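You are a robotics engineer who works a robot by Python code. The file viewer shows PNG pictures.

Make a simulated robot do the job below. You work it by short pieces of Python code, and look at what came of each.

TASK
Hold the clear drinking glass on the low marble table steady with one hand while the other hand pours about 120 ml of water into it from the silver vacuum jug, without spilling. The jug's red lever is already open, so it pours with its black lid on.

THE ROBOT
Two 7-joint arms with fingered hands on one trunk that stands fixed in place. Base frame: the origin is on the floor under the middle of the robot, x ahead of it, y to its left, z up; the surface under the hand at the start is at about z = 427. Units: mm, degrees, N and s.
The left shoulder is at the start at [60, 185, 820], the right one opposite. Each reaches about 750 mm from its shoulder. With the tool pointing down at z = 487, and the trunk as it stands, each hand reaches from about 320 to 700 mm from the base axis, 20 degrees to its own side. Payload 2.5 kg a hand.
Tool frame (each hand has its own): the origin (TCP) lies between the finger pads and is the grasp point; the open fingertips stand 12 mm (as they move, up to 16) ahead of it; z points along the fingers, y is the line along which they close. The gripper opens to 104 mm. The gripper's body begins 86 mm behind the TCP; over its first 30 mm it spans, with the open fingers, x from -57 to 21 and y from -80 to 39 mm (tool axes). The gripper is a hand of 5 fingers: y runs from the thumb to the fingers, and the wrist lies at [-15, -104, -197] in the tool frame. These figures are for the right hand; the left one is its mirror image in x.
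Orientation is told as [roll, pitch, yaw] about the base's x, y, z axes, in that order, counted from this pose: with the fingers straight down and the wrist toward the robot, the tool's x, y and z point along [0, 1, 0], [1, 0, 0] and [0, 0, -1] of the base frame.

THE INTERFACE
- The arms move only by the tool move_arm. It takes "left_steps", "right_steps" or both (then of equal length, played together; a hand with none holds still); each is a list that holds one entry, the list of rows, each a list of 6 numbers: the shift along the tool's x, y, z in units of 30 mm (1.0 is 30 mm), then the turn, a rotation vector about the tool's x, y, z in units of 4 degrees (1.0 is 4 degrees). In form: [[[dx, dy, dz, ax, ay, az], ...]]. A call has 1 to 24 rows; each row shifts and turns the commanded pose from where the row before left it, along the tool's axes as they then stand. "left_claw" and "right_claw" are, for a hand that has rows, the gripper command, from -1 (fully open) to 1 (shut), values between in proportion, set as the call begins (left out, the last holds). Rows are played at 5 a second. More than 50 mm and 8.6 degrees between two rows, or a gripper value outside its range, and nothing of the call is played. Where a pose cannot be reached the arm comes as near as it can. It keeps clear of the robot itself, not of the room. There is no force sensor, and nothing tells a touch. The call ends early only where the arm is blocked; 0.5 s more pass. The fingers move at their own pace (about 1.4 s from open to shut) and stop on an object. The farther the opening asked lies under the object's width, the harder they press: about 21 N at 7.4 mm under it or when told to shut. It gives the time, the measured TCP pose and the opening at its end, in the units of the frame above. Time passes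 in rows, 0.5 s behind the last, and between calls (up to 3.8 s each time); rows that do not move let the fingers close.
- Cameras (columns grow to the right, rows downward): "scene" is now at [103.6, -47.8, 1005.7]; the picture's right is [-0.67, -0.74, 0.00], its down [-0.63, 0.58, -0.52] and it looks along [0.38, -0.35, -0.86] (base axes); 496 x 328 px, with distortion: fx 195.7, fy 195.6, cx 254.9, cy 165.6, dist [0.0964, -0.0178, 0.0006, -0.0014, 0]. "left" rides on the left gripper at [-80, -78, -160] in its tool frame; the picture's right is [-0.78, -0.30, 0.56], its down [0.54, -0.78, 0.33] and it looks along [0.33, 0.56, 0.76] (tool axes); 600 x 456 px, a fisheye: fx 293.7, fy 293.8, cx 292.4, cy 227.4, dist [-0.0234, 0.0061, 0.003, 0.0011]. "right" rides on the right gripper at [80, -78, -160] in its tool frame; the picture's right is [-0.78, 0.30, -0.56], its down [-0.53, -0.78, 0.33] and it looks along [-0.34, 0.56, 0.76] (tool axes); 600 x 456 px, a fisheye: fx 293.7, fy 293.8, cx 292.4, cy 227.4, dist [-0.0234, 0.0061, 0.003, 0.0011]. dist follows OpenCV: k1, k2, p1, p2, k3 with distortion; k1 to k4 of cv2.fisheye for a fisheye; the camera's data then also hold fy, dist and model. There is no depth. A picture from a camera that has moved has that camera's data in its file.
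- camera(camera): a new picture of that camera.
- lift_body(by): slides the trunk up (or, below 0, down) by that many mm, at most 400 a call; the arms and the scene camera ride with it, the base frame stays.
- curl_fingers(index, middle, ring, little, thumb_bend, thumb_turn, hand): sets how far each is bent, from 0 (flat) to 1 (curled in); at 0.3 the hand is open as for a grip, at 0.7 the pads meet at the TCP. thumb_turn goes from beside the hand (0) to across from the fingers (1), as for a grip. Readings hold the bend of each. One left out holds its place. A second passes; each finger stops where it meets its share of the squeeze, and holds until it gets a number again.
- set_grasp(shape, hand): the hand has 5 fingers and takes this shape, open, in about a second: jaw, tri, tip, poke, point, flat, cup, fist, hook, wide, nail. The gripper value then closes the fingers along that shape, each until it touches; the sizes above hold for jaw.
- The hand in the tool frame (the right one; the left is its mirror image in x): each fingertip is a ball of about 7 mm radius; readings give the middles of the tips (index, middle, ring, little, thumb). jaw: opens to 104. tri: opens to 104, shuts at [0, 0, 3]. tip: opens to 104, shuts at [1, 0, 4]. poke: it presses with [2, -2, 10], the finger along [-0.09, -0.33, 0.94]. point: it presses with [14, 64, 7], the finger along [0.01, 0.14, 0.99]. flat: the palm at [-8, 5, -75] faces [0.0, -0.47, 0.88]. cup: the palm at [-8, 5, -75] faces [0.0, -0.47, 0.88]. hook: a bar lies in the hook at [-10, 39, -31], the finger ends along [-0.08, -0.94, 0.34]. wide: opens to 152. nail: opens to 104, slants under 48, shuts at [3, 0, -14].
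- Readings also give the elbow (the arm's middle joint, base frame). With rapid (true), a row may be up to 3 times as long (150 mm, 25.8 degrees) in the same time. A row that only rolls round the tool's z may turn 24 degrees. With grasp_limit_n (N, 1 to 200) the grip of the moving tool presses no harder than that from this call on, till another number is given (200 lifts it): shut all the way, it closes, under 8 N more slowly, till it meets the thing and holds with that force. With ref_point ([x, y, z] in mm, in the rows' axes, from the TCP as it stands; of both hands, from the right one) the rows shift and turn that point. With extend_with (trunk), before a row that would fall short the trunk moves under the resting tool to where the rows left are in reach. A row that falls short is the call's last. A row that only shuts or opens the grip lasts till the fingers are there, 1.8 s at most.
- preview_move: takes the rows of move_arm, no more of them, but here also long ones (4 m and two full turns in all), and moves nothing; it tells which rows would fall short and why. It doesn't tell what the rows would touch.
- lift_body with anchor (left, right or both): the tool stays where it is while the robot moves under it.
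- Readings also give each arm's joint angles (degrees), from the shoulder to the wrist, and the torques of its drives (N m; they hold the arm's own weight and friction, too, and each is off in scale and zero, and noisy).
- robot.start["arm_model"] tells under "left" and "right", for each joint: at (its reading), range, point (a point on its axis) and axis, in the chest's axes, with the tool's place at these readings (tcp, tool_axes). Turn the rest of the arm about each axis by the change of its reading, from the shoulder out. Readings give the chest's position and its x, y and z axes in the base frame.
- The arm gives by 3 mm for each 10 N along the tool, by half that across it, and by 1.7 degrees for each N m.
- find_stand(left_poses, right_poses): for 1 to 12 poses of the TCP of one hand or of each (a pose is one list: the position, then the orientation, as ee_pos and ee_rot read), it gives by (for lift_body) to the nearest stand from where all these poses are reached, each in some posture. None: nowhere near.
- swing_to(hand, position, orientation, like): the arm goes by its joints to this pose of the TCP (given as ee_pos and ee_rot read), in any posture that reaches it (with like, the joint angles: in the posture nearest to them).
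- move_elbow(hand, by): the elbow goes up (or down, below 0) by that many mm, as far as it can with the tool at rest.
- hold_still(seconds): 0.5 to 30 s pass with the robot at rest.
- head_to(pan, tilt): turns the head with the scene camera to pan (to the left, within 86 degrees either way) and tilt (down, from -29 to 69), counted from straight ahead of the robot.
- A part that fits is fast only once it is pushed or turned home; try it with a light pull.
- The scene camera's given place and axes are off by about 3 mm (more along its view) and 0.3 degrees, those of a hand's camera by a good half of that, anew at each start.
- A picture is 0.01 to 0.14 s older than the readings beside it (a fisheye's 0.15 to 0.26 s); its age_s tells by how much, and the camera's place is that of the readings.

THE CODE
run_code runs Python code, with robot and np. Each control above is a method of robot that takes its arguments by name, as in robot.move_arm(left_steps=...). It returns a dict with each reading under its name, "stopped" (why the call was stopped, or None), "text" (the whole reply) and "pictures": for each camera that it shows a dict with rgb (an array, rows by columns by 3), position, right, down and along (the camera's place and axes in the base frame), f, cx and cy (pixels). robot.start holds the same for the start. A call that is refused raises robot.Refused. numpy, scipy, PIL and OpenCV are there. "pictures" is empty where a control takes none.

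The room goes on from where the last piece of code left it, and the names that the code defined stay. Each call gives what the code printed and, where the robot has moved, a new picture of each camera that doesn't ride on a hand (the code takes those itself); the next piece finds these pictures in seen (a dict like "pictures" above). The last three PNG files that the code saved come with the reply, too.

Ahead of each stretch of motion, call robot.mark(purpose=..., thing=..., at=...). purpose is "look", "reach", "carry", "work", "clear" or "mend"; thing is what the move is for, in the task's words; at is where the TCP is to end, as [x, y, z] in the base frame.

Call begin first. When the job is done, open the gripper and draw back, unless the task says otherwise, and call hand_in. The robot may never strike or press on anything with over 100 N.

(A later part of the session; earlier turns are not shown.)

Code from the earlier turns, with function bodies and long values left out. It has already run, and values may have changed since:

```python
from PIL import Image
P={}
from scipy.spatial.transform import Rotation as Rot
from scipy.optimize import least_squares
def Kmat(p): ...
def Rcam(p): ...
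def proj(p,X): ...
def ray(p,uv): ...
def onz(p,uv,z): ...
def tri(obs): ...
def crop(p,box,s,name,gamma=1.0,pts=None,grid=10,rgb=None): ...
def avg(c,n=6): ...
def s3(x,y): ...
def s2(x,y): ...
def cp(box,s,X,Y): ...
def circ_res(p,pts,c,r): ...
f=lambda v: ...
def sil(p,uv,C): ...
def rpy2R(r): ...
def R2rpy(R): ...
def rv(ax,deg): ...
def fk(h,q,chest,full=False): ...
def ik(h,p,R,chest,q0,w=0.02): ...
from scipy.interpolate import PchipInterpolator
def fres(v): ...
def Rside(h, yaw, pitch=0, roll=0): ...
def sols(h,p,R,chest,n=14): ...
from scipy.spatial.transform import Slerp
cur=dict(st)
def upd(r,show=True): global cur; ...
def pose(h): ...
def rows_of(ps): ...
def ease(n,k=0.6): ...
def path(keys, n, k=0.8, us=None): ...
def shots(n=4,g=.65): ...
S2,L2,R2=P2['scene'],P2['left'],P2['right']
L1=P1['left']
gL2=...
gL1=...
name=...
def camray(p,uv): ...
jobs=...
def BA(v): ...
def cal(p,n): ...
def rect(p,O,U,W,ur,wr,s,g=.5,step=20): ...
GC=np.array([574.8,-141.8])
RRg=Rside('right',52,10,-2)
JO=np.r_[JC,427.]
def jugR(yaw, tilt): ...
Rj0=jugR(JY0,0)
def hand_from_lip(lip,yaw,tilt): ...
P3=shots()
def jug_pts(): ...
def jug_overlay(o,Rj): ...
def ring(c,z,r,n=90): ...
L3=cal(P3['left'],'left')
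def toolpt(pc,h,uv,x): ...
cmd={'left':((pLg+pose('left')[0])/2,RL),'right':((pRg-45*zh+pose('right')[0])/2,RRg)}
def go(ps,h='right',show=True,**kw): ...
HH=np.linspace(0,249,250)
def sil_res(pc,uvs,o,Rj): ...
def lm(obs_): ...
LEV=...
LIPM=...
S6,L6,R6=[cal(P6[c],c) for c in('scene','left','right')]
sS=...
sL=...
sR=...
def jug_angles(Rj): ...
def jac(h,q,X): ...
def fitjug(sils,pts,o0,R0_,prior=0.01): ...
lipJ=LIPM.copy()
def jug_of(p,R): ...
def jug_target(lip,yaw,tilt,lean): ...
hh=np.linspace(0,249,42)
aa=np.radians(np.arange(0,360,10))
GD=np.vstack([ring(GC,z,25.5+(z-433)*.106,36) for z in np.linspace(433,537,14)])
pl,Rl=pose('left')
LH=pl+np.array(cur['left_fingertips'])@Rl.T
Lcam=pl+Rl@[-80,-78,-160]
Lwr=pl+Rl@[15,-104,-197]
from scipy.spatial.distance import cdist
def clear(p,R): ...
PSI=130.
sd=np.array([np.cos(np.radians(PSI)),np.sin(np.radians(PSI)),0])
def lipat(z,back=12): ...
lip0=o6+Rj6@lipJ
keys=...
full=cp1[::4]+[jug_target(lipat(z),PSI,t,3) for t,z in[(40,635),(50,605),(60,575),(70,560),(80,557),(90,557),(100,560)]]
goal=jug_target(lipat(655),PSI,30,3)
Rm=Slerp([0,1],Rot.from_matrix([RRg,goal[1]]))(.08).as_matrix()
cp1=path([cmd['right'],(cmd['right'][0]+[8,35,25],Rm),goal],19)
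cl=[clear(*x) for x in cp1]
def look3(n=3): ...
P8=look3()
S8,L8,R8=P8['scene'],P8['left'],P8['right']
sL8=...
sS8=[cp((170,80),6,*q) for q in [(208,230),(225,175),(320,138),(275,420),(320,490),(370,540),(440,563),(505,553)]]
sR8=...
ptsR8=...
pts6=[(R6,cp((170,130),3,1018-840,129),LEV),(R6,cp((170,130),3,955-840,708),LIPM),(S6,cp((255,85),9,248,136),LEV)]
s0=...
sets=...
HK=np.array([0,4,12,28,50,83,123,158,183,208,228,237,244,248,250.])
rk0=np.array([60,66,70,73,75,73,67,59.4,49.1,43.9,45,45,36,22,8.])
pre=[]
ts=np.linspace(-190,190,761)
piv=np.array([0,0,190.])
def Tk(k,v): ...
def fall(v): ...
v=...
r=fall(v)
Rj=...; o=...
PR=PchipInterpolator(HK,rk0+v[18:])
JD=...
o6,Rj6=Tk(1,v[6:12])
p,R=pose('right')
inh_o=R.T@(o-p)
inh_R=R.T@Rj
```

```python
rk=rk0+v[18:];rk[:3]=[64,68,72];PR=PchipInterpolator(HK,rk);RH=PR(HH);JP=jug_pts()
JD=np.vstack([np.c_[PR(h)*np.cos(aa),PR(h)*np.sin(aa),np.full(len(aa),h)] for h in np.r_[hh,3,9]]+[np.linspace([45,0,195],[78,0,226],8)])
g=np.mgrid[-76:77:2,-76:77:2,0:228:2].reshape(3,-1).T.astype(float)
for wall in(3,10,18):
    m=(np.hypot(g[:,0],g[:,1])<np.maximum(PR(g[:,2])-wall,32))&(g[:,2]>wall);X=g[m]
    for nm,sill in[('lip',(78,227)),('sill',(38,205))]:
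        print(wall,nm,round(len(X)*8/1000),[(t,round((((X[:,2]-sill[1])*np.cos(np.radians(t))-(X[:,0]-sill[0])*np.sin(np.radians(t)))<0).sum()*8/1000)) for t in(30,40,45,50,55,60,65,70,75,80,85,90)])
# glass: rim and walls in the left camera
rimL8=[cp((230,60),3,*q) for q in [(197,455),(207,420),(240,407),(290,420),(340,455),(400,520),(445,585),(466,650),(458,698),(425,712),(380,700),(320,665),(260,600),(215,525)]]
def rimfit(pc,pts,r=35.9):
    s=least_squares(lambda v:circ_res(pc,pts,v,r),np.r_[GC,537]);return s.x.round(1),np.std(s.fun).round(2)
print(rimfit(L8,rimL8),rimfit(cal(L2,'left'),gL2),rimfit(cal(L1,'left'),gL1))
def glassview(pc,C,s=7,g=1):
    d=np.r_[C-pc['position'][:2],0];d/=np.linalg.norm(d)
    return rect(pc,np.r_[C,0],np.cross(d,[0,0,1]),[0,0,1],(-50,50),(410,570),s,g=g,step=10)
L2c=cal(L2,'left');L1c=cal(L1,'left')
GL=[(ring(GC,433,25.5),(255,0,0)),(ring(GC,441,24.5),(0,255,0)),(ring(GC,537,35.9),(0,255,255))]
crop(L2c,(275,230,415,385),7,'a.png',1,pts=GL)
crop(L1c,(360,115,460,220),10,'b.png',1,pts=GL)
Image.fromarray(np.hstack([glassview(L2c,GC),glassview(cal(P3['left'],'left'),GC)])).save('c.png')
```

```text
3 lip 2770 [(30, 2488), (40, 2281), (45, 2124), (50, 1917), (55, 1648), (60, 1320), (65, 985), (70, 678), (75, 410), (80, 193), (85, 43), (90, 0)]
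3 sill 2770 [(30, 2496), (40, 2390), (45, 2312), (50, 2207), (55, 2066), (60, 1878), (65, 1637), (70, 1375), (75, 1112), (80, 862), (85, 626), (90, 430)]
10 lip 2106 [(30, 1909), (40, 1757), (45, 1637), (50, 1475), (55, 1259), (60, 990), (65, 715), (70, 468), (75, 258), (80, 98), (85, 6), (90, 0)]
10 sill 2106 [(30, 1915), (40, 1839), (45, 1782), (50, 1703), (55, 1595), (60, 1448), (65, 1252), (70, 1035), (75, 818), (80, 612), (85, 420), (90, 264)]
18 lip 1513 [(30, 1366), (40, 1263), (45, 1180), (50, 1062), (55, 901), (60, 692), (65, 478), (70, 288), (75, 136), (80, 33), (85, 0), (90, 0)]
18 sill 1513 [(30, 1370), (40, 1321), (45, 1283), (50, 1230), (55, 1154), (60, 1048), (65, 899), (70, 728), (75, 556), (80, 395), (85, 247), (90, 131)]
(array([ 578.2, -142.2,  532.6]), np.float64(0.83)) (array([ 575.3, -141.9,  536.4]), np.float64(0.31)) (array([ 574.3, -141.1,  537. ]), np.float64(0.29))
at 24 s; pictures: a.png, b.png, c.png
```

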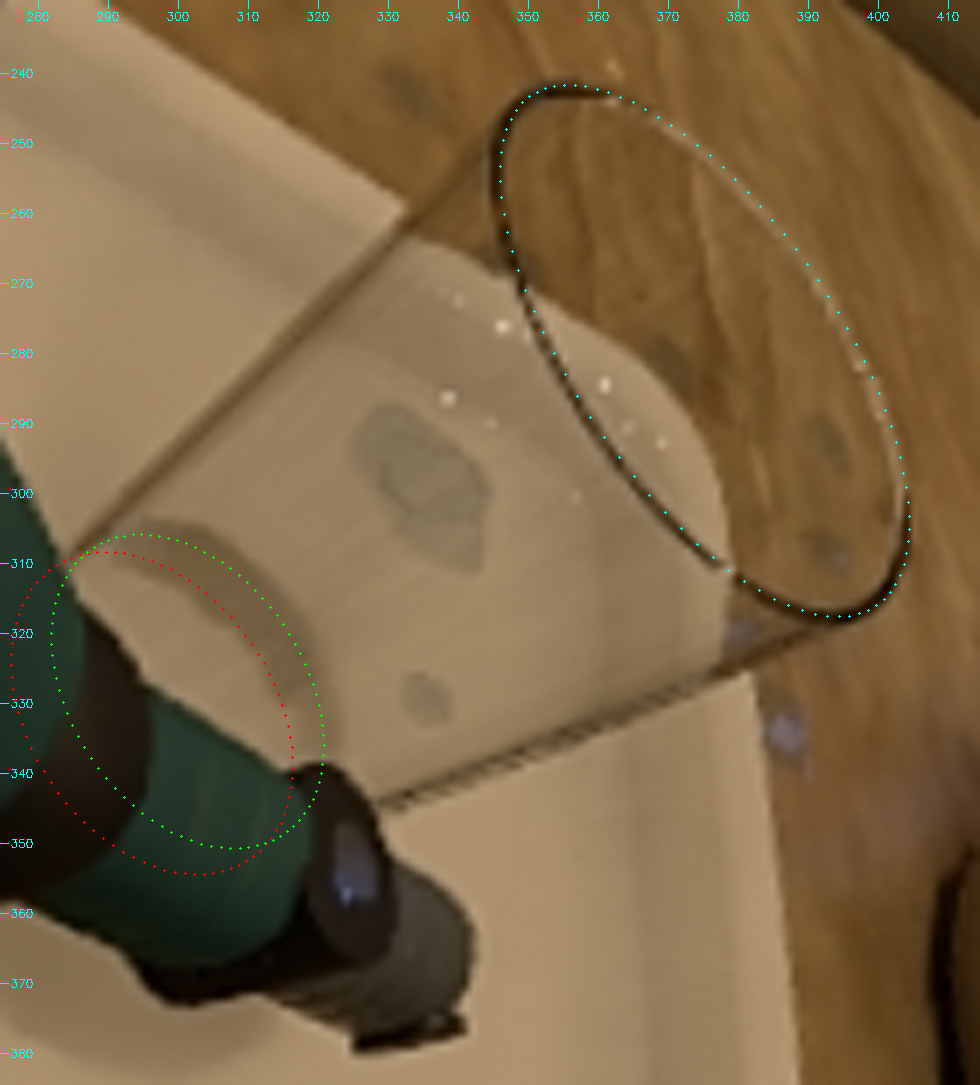

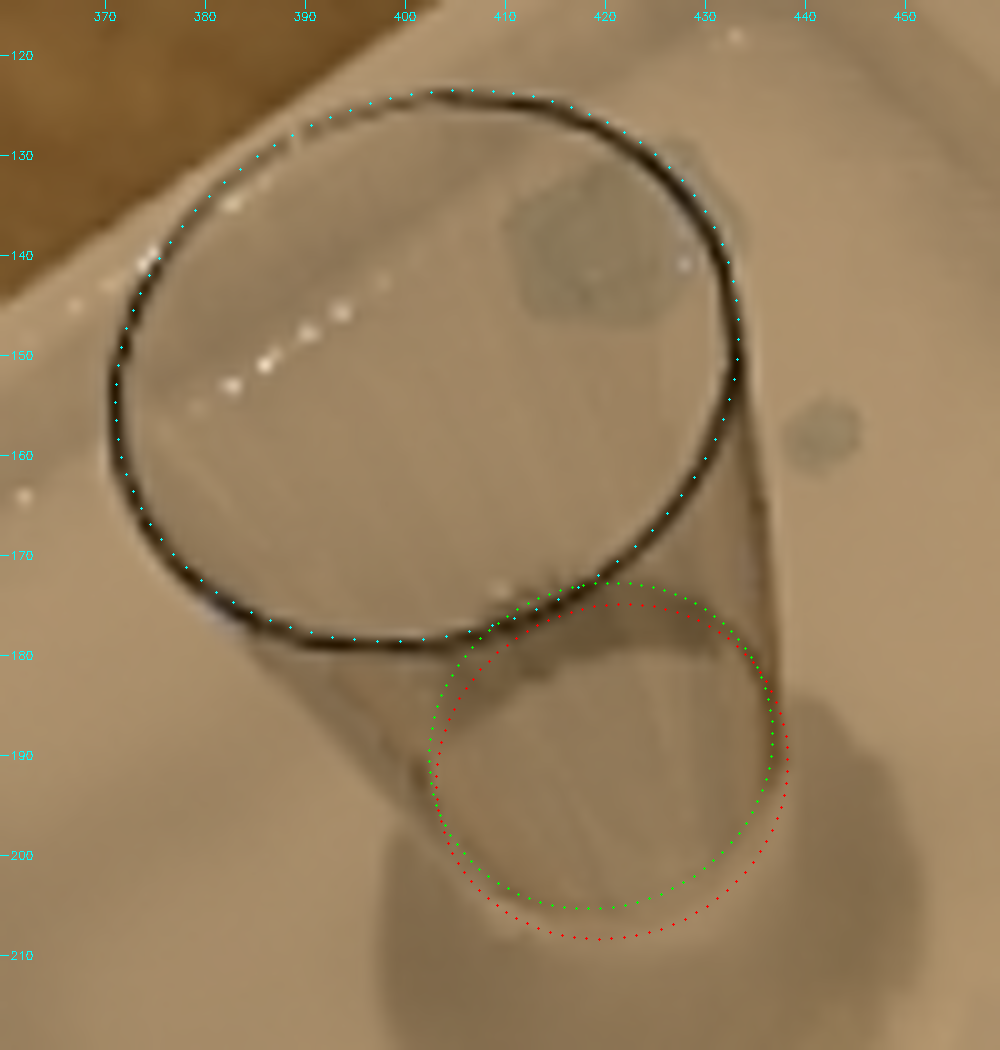

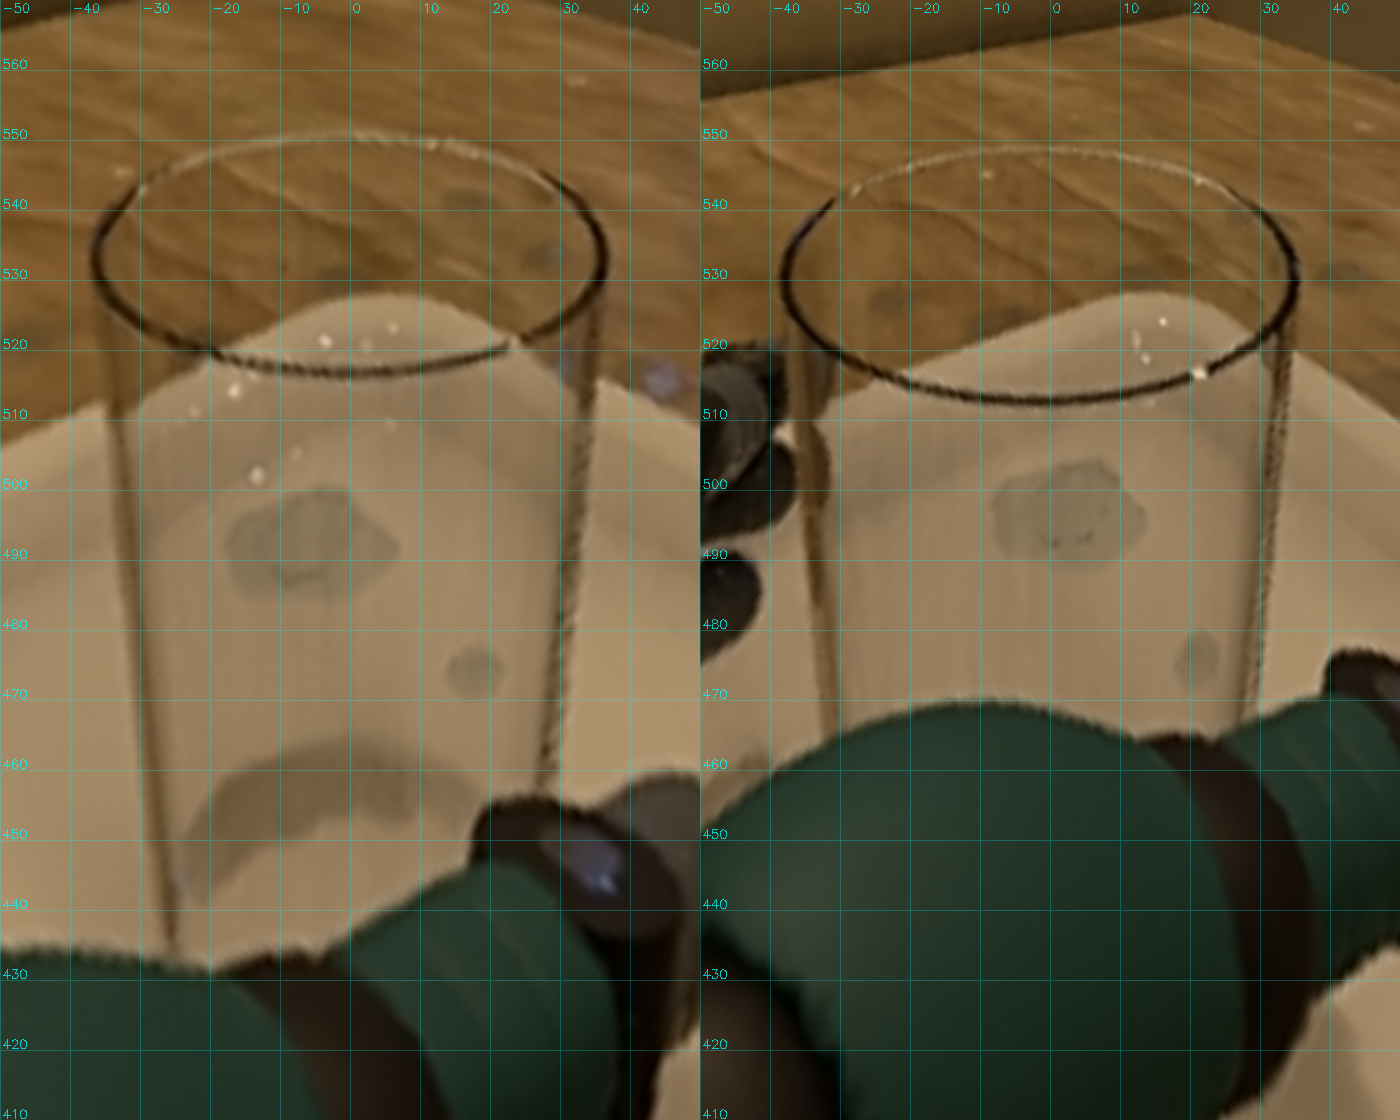

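```python
GC=np.array([576.,-142.])
GD=np.vstack([ring(GC,z,26.5+(z-433)*.1,36) for z in np.linspace(433,537,14)])
def tgt(t,z,back=10): return jug_target(lipat(z,back),PSI,t,5)
cmd['right']=((cmd['right'][0]+pose('right')[0])/2,Slerp([0,1],Rot.from_matrix([cmd['right'][1],pose('right')[1]]))(.8).as_matrix())
cp2=path([cmd['right'],tgt(41,628),tgt(52,595)],11)
print([(clear(*x)['low'],clear(*x)['glass']) for x in cp2])
robot.mark(purpose='work',thing='pour water from the silver vacuum jug into the clear drinking glass',at=cp2[-1][0].round().tolist())
r=go(cp2)
print(cp2[-1][0],r['right_fingertips'],r['right_joint torques'])
o,Rj=jug_of(*pose('right'));print(jug_angles(Rj),(o+Rj@lipJ).round(1))
P9=look3()
```

```text
[(465, 43), (465, 44), (465, 46), (465, 48), (465, 50), (466, 52), (466, 52), (466, 52), (466, 52), (466, 51), (466, 50), (466, 49)]
t 27.0 stopped None
left [576.3, -143.6, 489.4] [-75.2, -0.2, 27.9] w 57.3 q [40.9, 4.4, -58.1, 82.6, -20.3, -40.5, 137.8] elb [243.9, 185.8, 490.6]
right [628.3, -208.7, 634.2] [85.6, -51.8, -51.9] w 100.5 q [26.7, 28.4, -11.4, 88.8, 29.5, 6.3, 46.3] elb [183.1, -307.9, 483.5]
[ 627.29723921 -206.99235548  634.68888515] [[3.1, 53.4, 3.6], [-12.2, 57.4, 2.9], [-29.4, 61.5, -2.0], [-44.0, 72.8, -32.1], [0.1, -52.7, 2.4]] [11.91, 2.96, 7.34, 9.2, -0.45, 5.76, -0.67]
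[129.8  51.8   5. ] [ 583.5 -151.1  594.8]
at 27 s; pictures: scene, a.png, b.png, c.png
```

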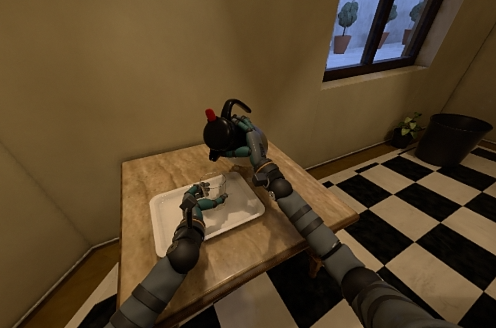

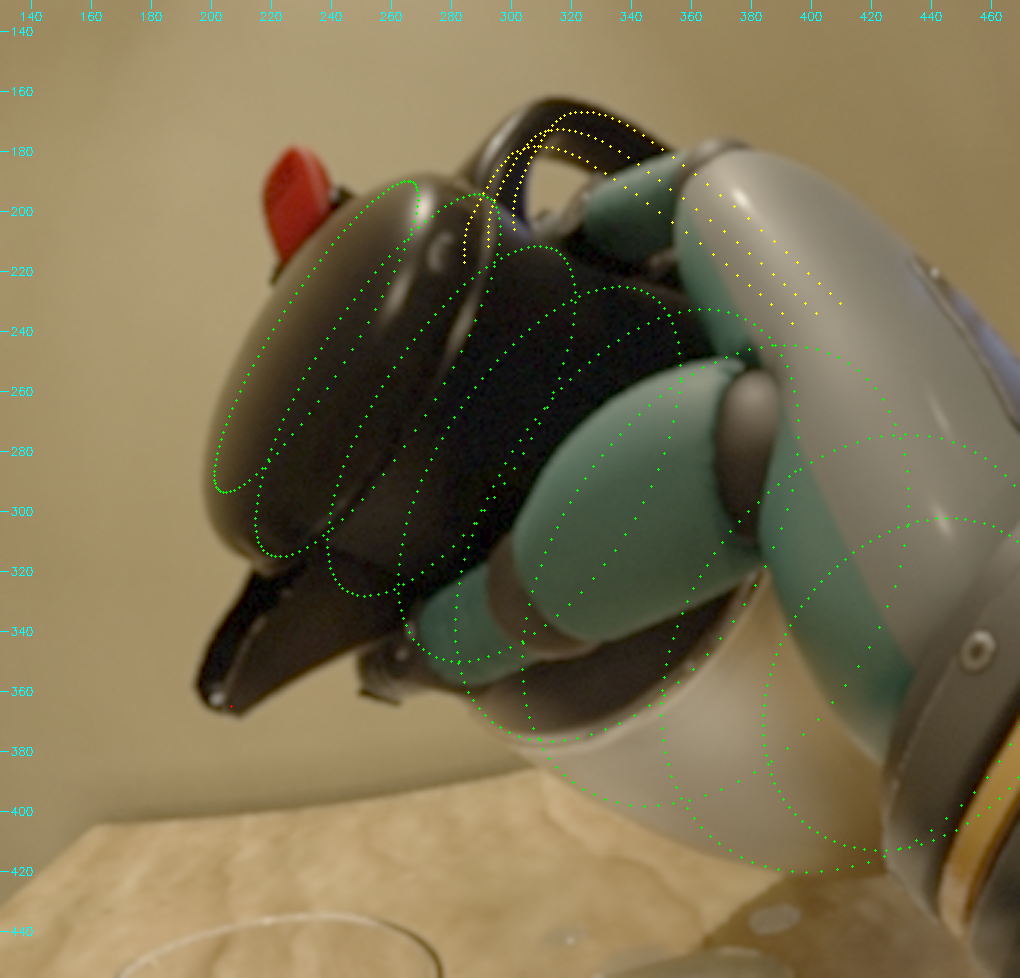

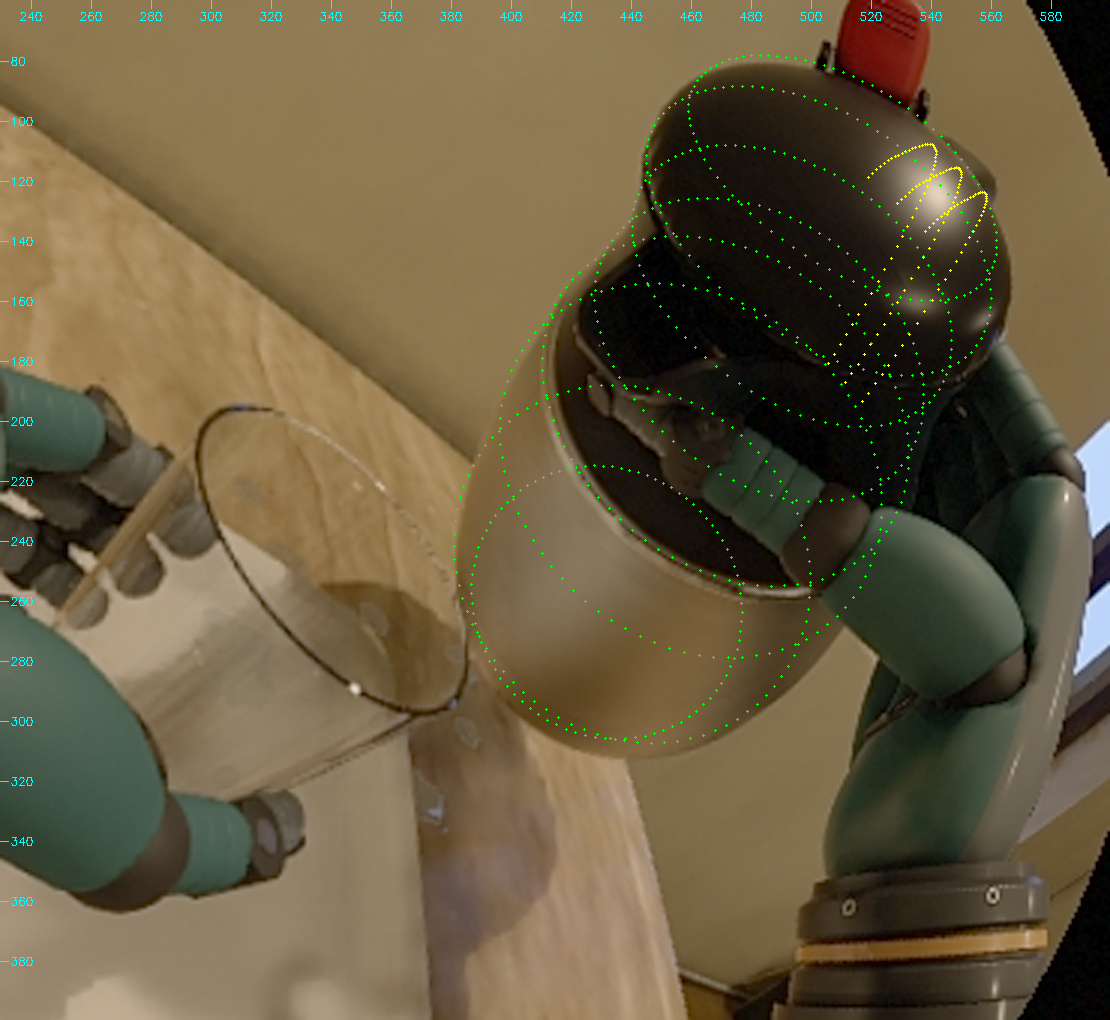

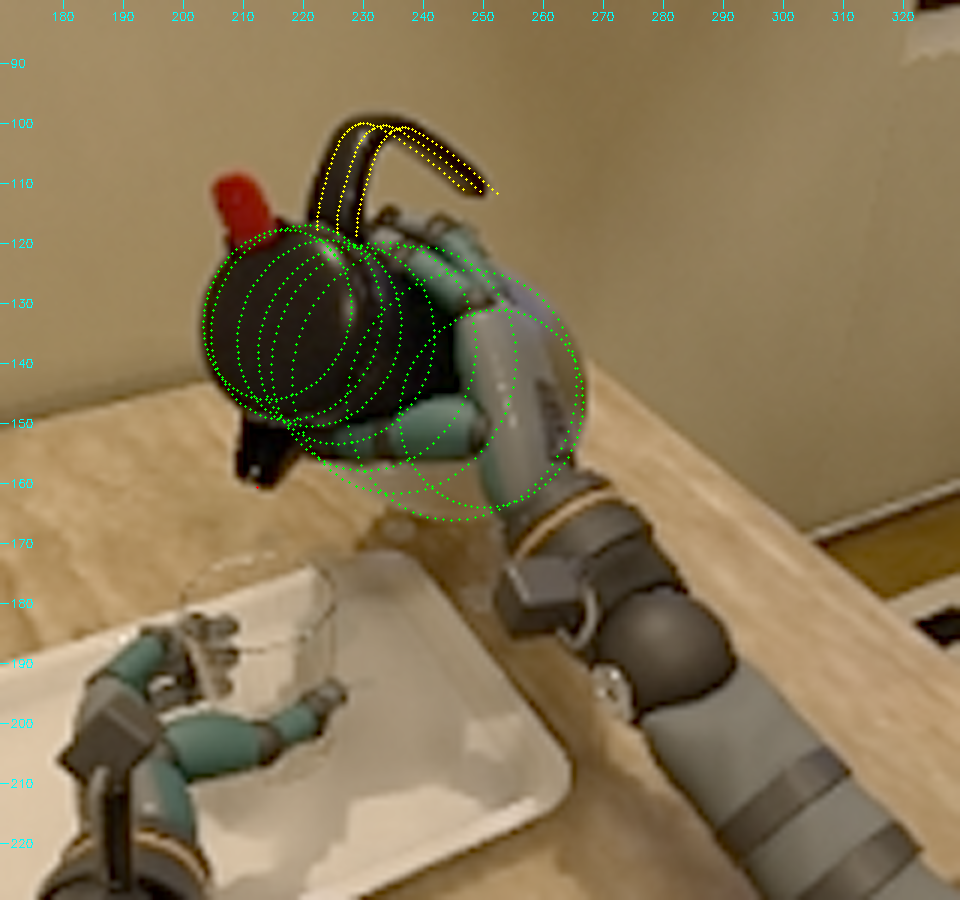

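```python
X,e=tri([(P9['left'],cp((230,60),3,605,372)),(P9['right'],cp((130,130),3,217,709)),(P9['scene'],cp((170,80),6,255,483))]);print('lip',X,e,'model',(o+Rj@lipJ).round(1),'rim',rimfit(P9['left'],rimL8))
def pourview(n=2,name='a.png'):
    Q={c:cal(avg(c,n),c) for c in('left','right','scene')}
    a=crop(Q['left'],(240,130,500,360),4,None,.8,grid=0)
    b=crop(Q['scene'],(185,145,245,220),8,None,.8,grid=0)
    c=crop(Q['right'],(150,330,310,456),3,None,.7,grid=0)[:320]
    Image.fromarray(np.hstack([a,np.vstack([b,c])])).save(name);return Q
def tilt_to(t,z,n,back=10,show=False,k=.6):
    r=go(path([cmd['right'],tgt(t,z,back)],n,k),show=show)
    o,Rj=jug_of(*pose('right'));print('t',r['t'],r['stopped'],jug_angles(Rj),(o+Rj@lipJ).round(1),clear(*pose('right')),r['right_joint angles'],r['right_fingertips'][0],r['right_fingertips'][4])
    return r
tilt_to(58,576,5)
Q=pourview()
```

```text
lip [ 580.2 -150.7  595.5] [3.9, 1.2, 3.6] model [ 583.5 -151.1  594.8] rim (array([ 576.7, -143.6,  532.7]), np.float64(0.82))
t 28.4 None [130.3  57.7   5.6] [ 583.3 -149.4  576.9] {'low': 466, 'glass': 44, 'thumb': 37, 'lh': 82, 'cams': 142, 'camw': 204, 'wz': 536} [27.1, 30.6, -15.3, 85.4, 27.3, 13.8, 45.6] [3.1, 53.4, 3.6] [0.1, -52.7, 2.4]
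at 28 s; pictures: scene, a.png
```

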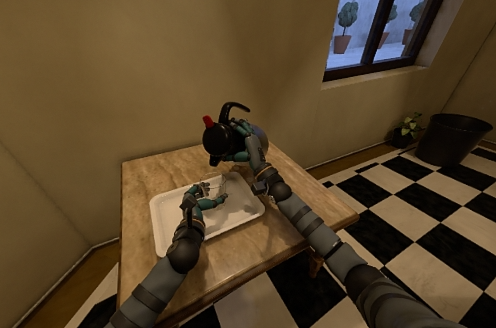

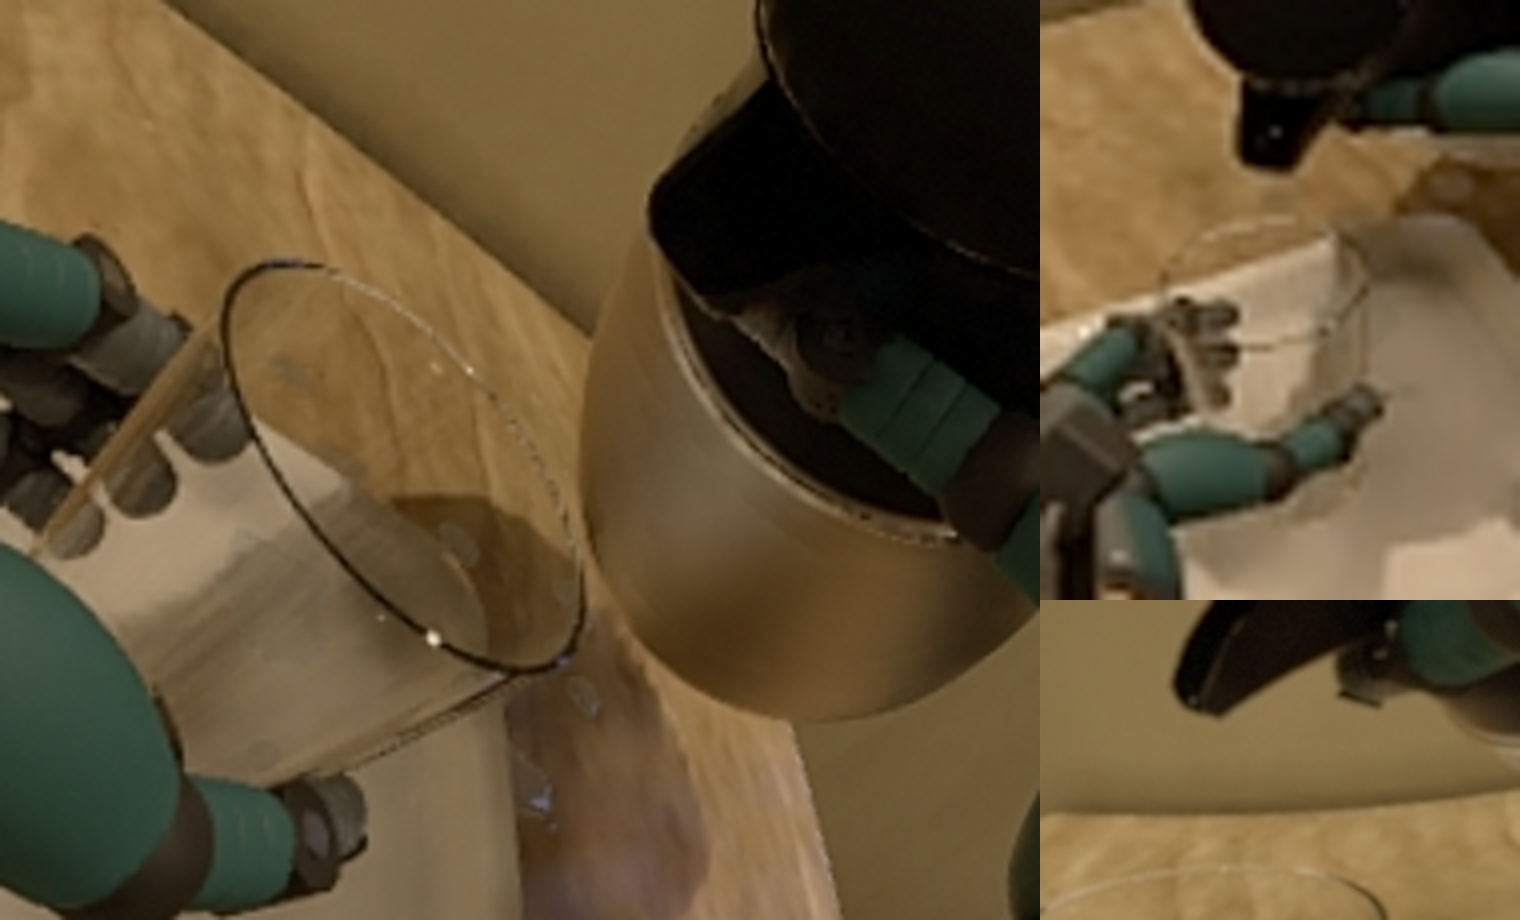

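```python
tilt_to(61,566,3,k=.3)
Q=pourview()
```

```text
t 29.4 None [130.2  60.8   5. ] [ 582.8 -150.5  564.6] {'low': 464, 'glass': 33, 'thumb': 28, 'lh': 71, 'cams': 144, 'camw': 199, 'wz': 523} [27.3, 31.6, -17.5, 83.1, 26.1, 18.8, 45.6] [3.1, 53.4, 3.6] [0.1, -52.7, 2.4]
at 29 s; pictures: scene, a.png
```

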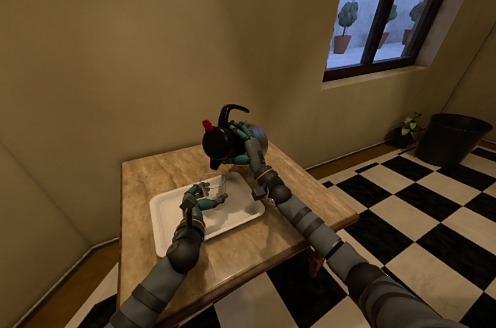

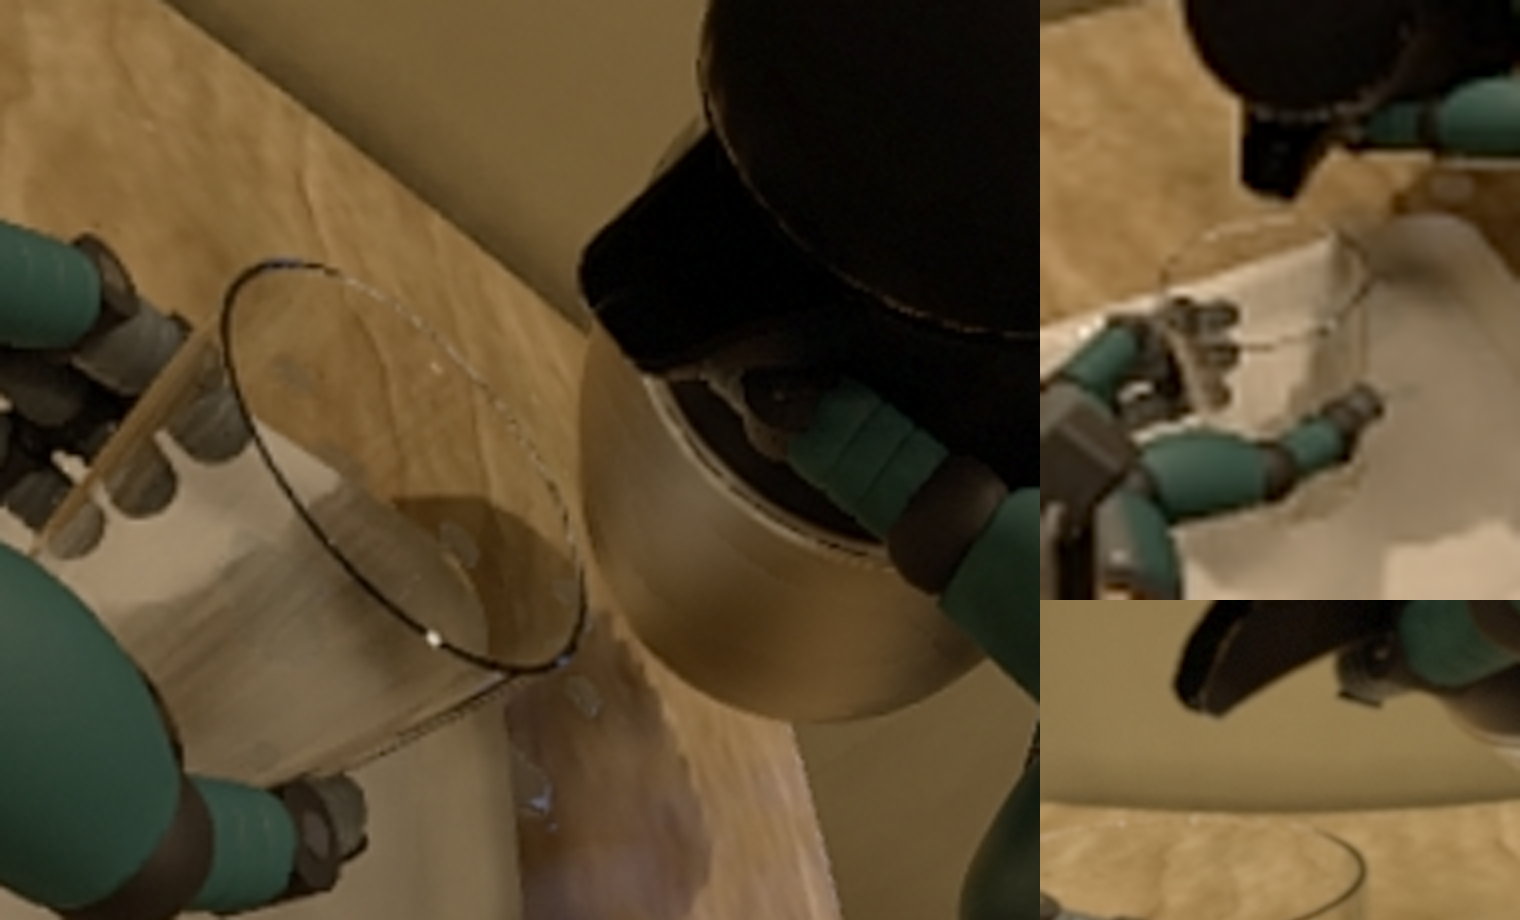

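```python
tilt_to(64,559,3,k=.3)
Q=pourview()
```

```text
t 30.4 None [130.7  63.9   5.5] [ 583.1 -151.   559.5] {'low': 470, 'glass': 29, 'thumb': 25, 'lh': 66, 'cams': 145, 'camw': 196, 'wz': 520} [27.6, 32.1, -18.7, 81.7, 24.7, 21.8, 45.0] [3.1, 53.4, 3.6] [0.1, -52.7, 2.4]
at 30 s; pictures: scene, a.png
```

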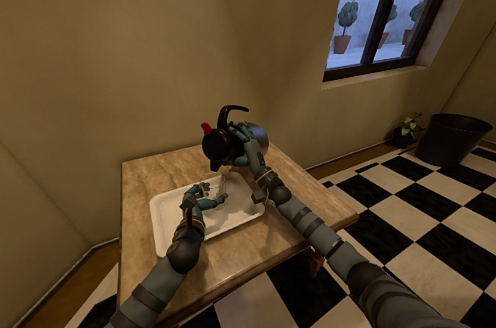

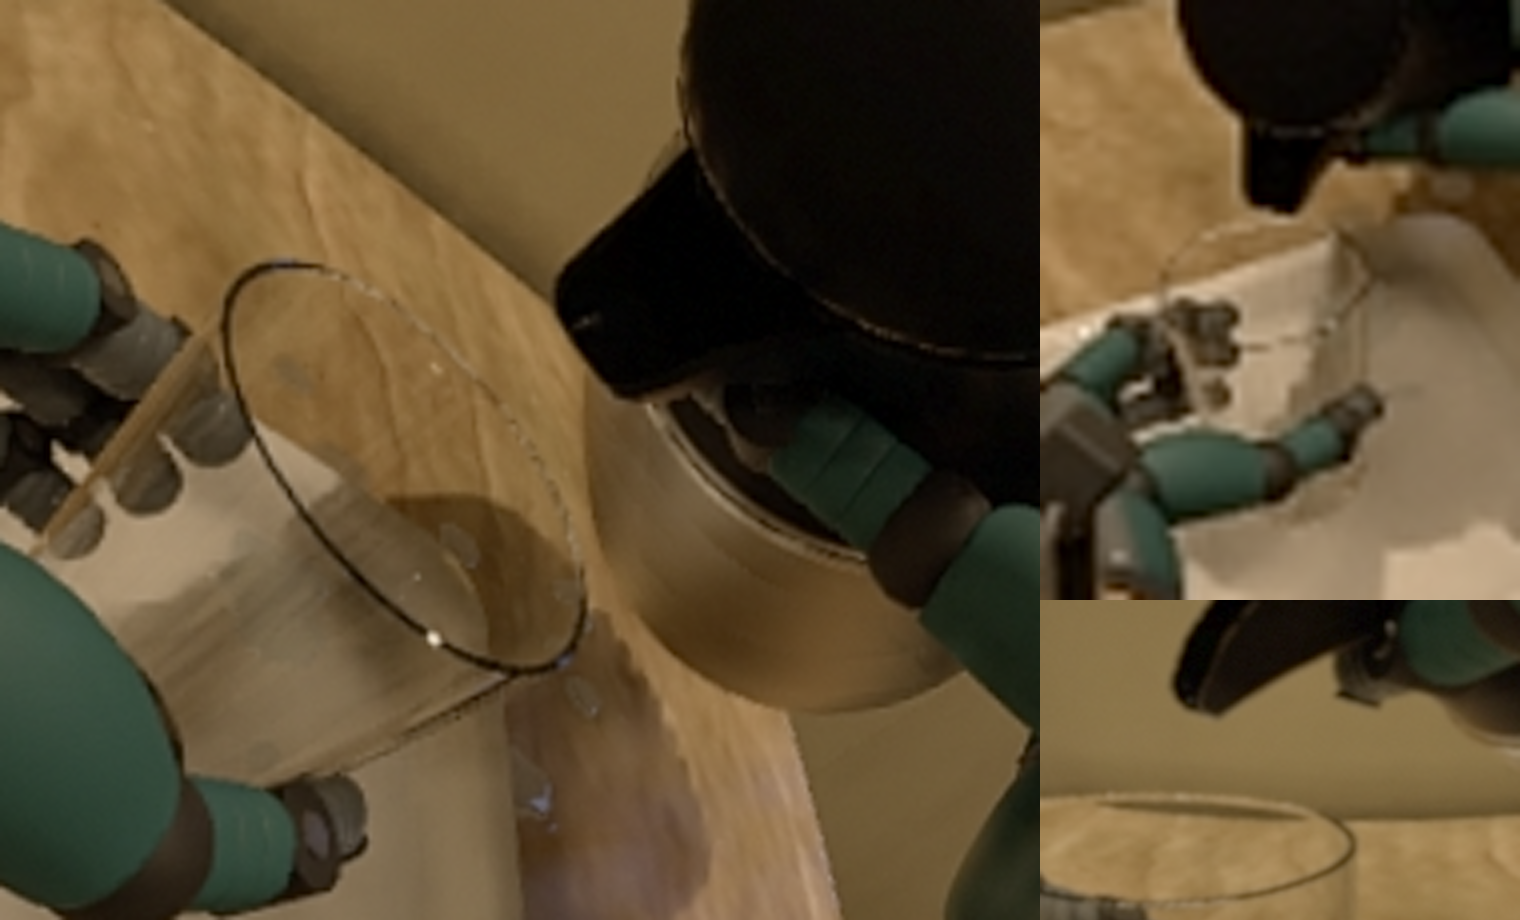

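```python
tilt_to(67,556,3,k=.3)
Q=pourview()
```

```text
t 31.4 None [130.2  66.9   5.3] [ 581.5 -149.1  557.2] {'low': 478, 'glass': 29, 'thumb': 24, 'lh': 64, 'cams': 143, 'camw': 190, 'wz': 518} [27.6, 32.4, -19.4, 81.3, 23.4, 24.0, 44.0] [2.5, 52.7, 3.5] [0.4, -53.5, 3.5]
at 31 s; pictures: scene, a.png
```

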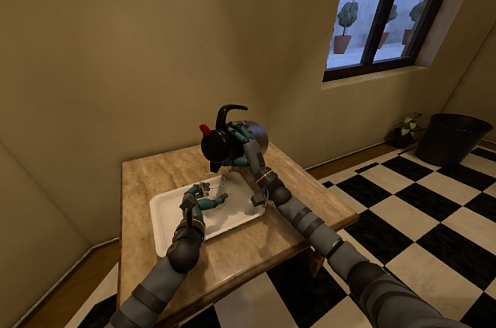

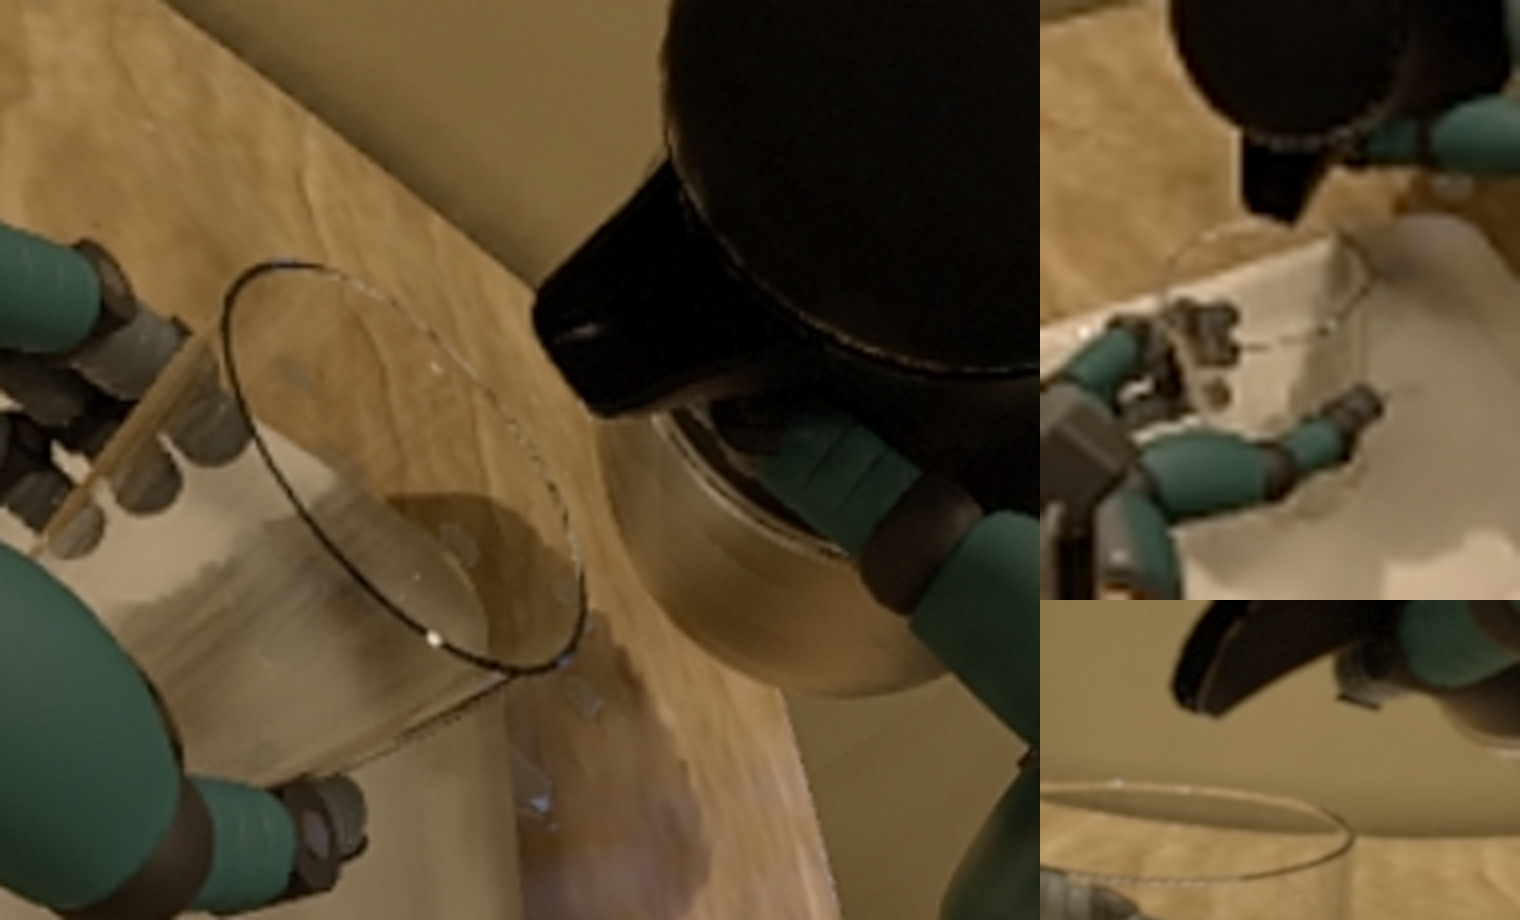

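```python
tilt_to(70,555,3,k=.3)
Q=pourview()
```

```text
t 32.6 None [130.   70.1   4.9] [ 583.3 -150.1  555.8] {'low': 488, 'glass': 27, 'thumb': 25, 'lh': 63, 'cams': 144, 'camw': 189, 'wz': 516} [28.5, 33.0, -20.4, 80.3, 22.0, 26.3, 43.5] [2.5, 52.7, 3.5] [1.1, -53.8, 3.5]
at 33 s; pictures: scene, a.png
```

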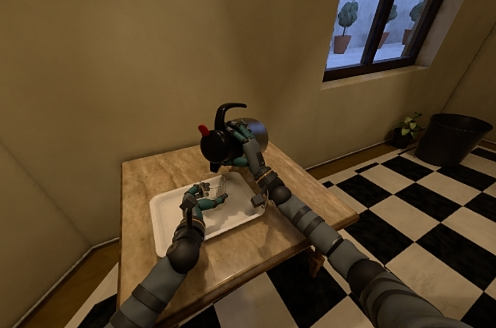

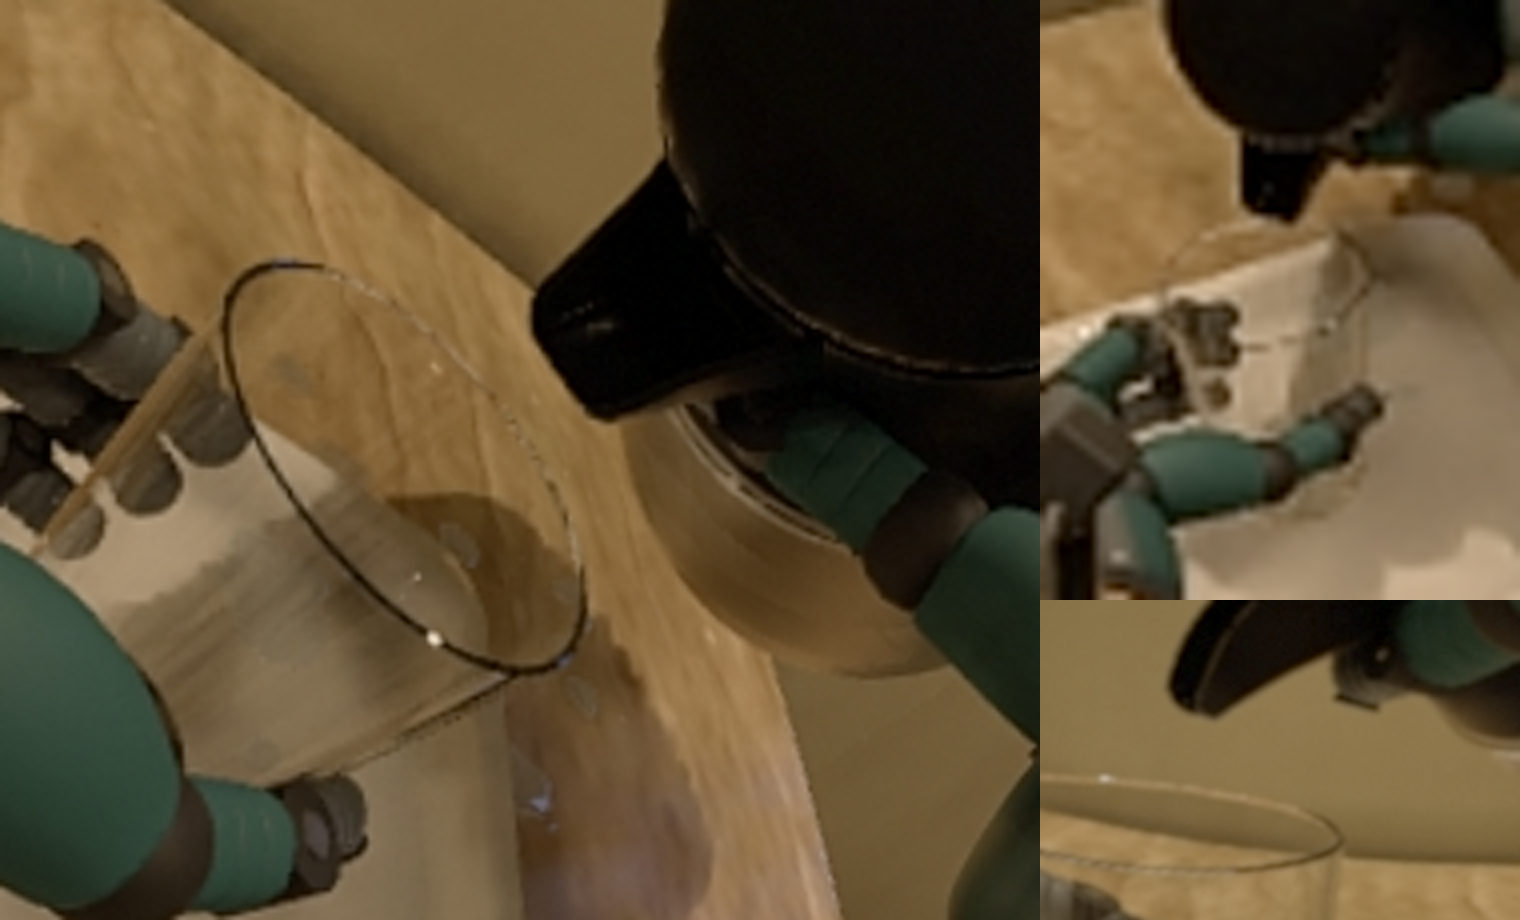

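```python
tilt_to(73,555,3,k=.3)
Q=pourview()
```

```text
t 33.7 None [130.5  73.2   5.8] [ 583.5 -150.9  555.3] {'low': 499, 'glass': 27, 'thumb': 27, 'lh': 63, 'cams': 144, 'camw': 188, 'wz': 518} [28.9, 33.7, -21.1, 80.1, 20.8, 27.8, 42.7] [2.5, 52.7, 3.5] [1.1, -53.8, 3.5]
at 34 s; pictures: scene, a.png
```

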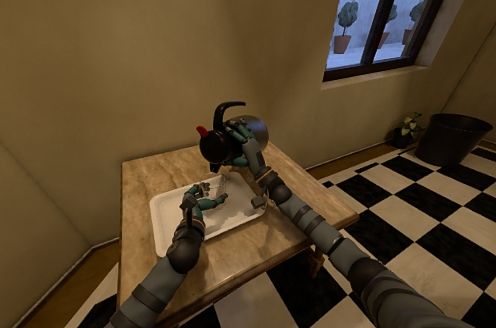

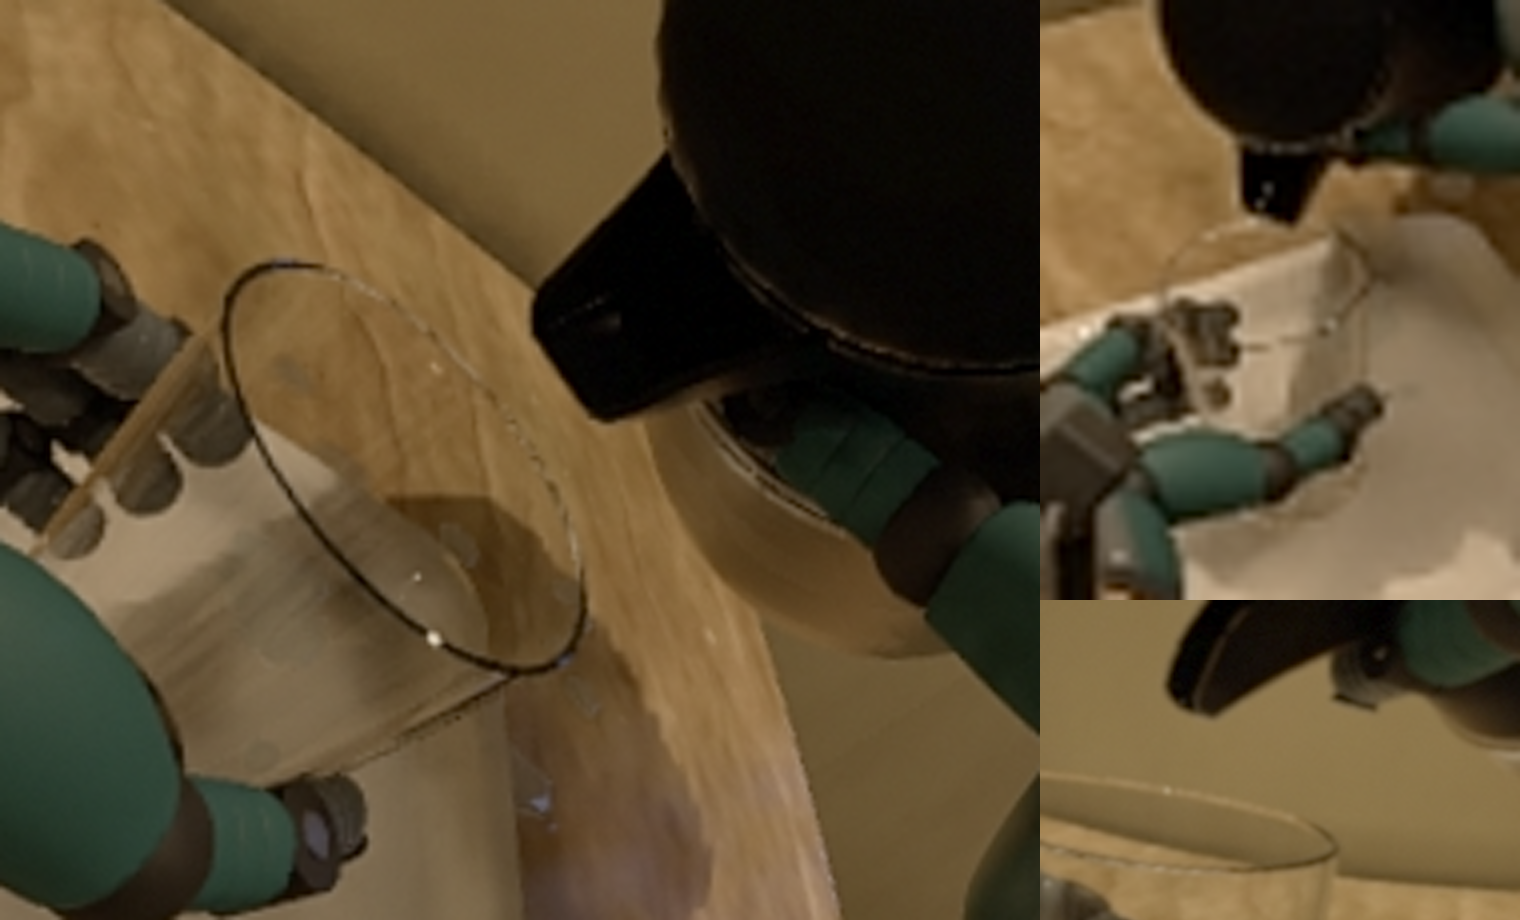

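```python
tilt_to(76,555,3,k=.3)
Q=pourview()
```

```text
t 34.7 None [130.5  76.    5.4] [ 583.8 -149.5  555.7] {'low': 509, 'glass': 29, 'thumb': 28, 'lh': 62, 'cams': 144, 'camw': 186, 'wz': 519} [29.7, 34.1, -22.0, 79.4, 19.5, 29.6, 42.3] [2.5, 52.7, 3.5] [1.1, -53.8, 3.5]
at 35 s; pictures: scene, a.png
```

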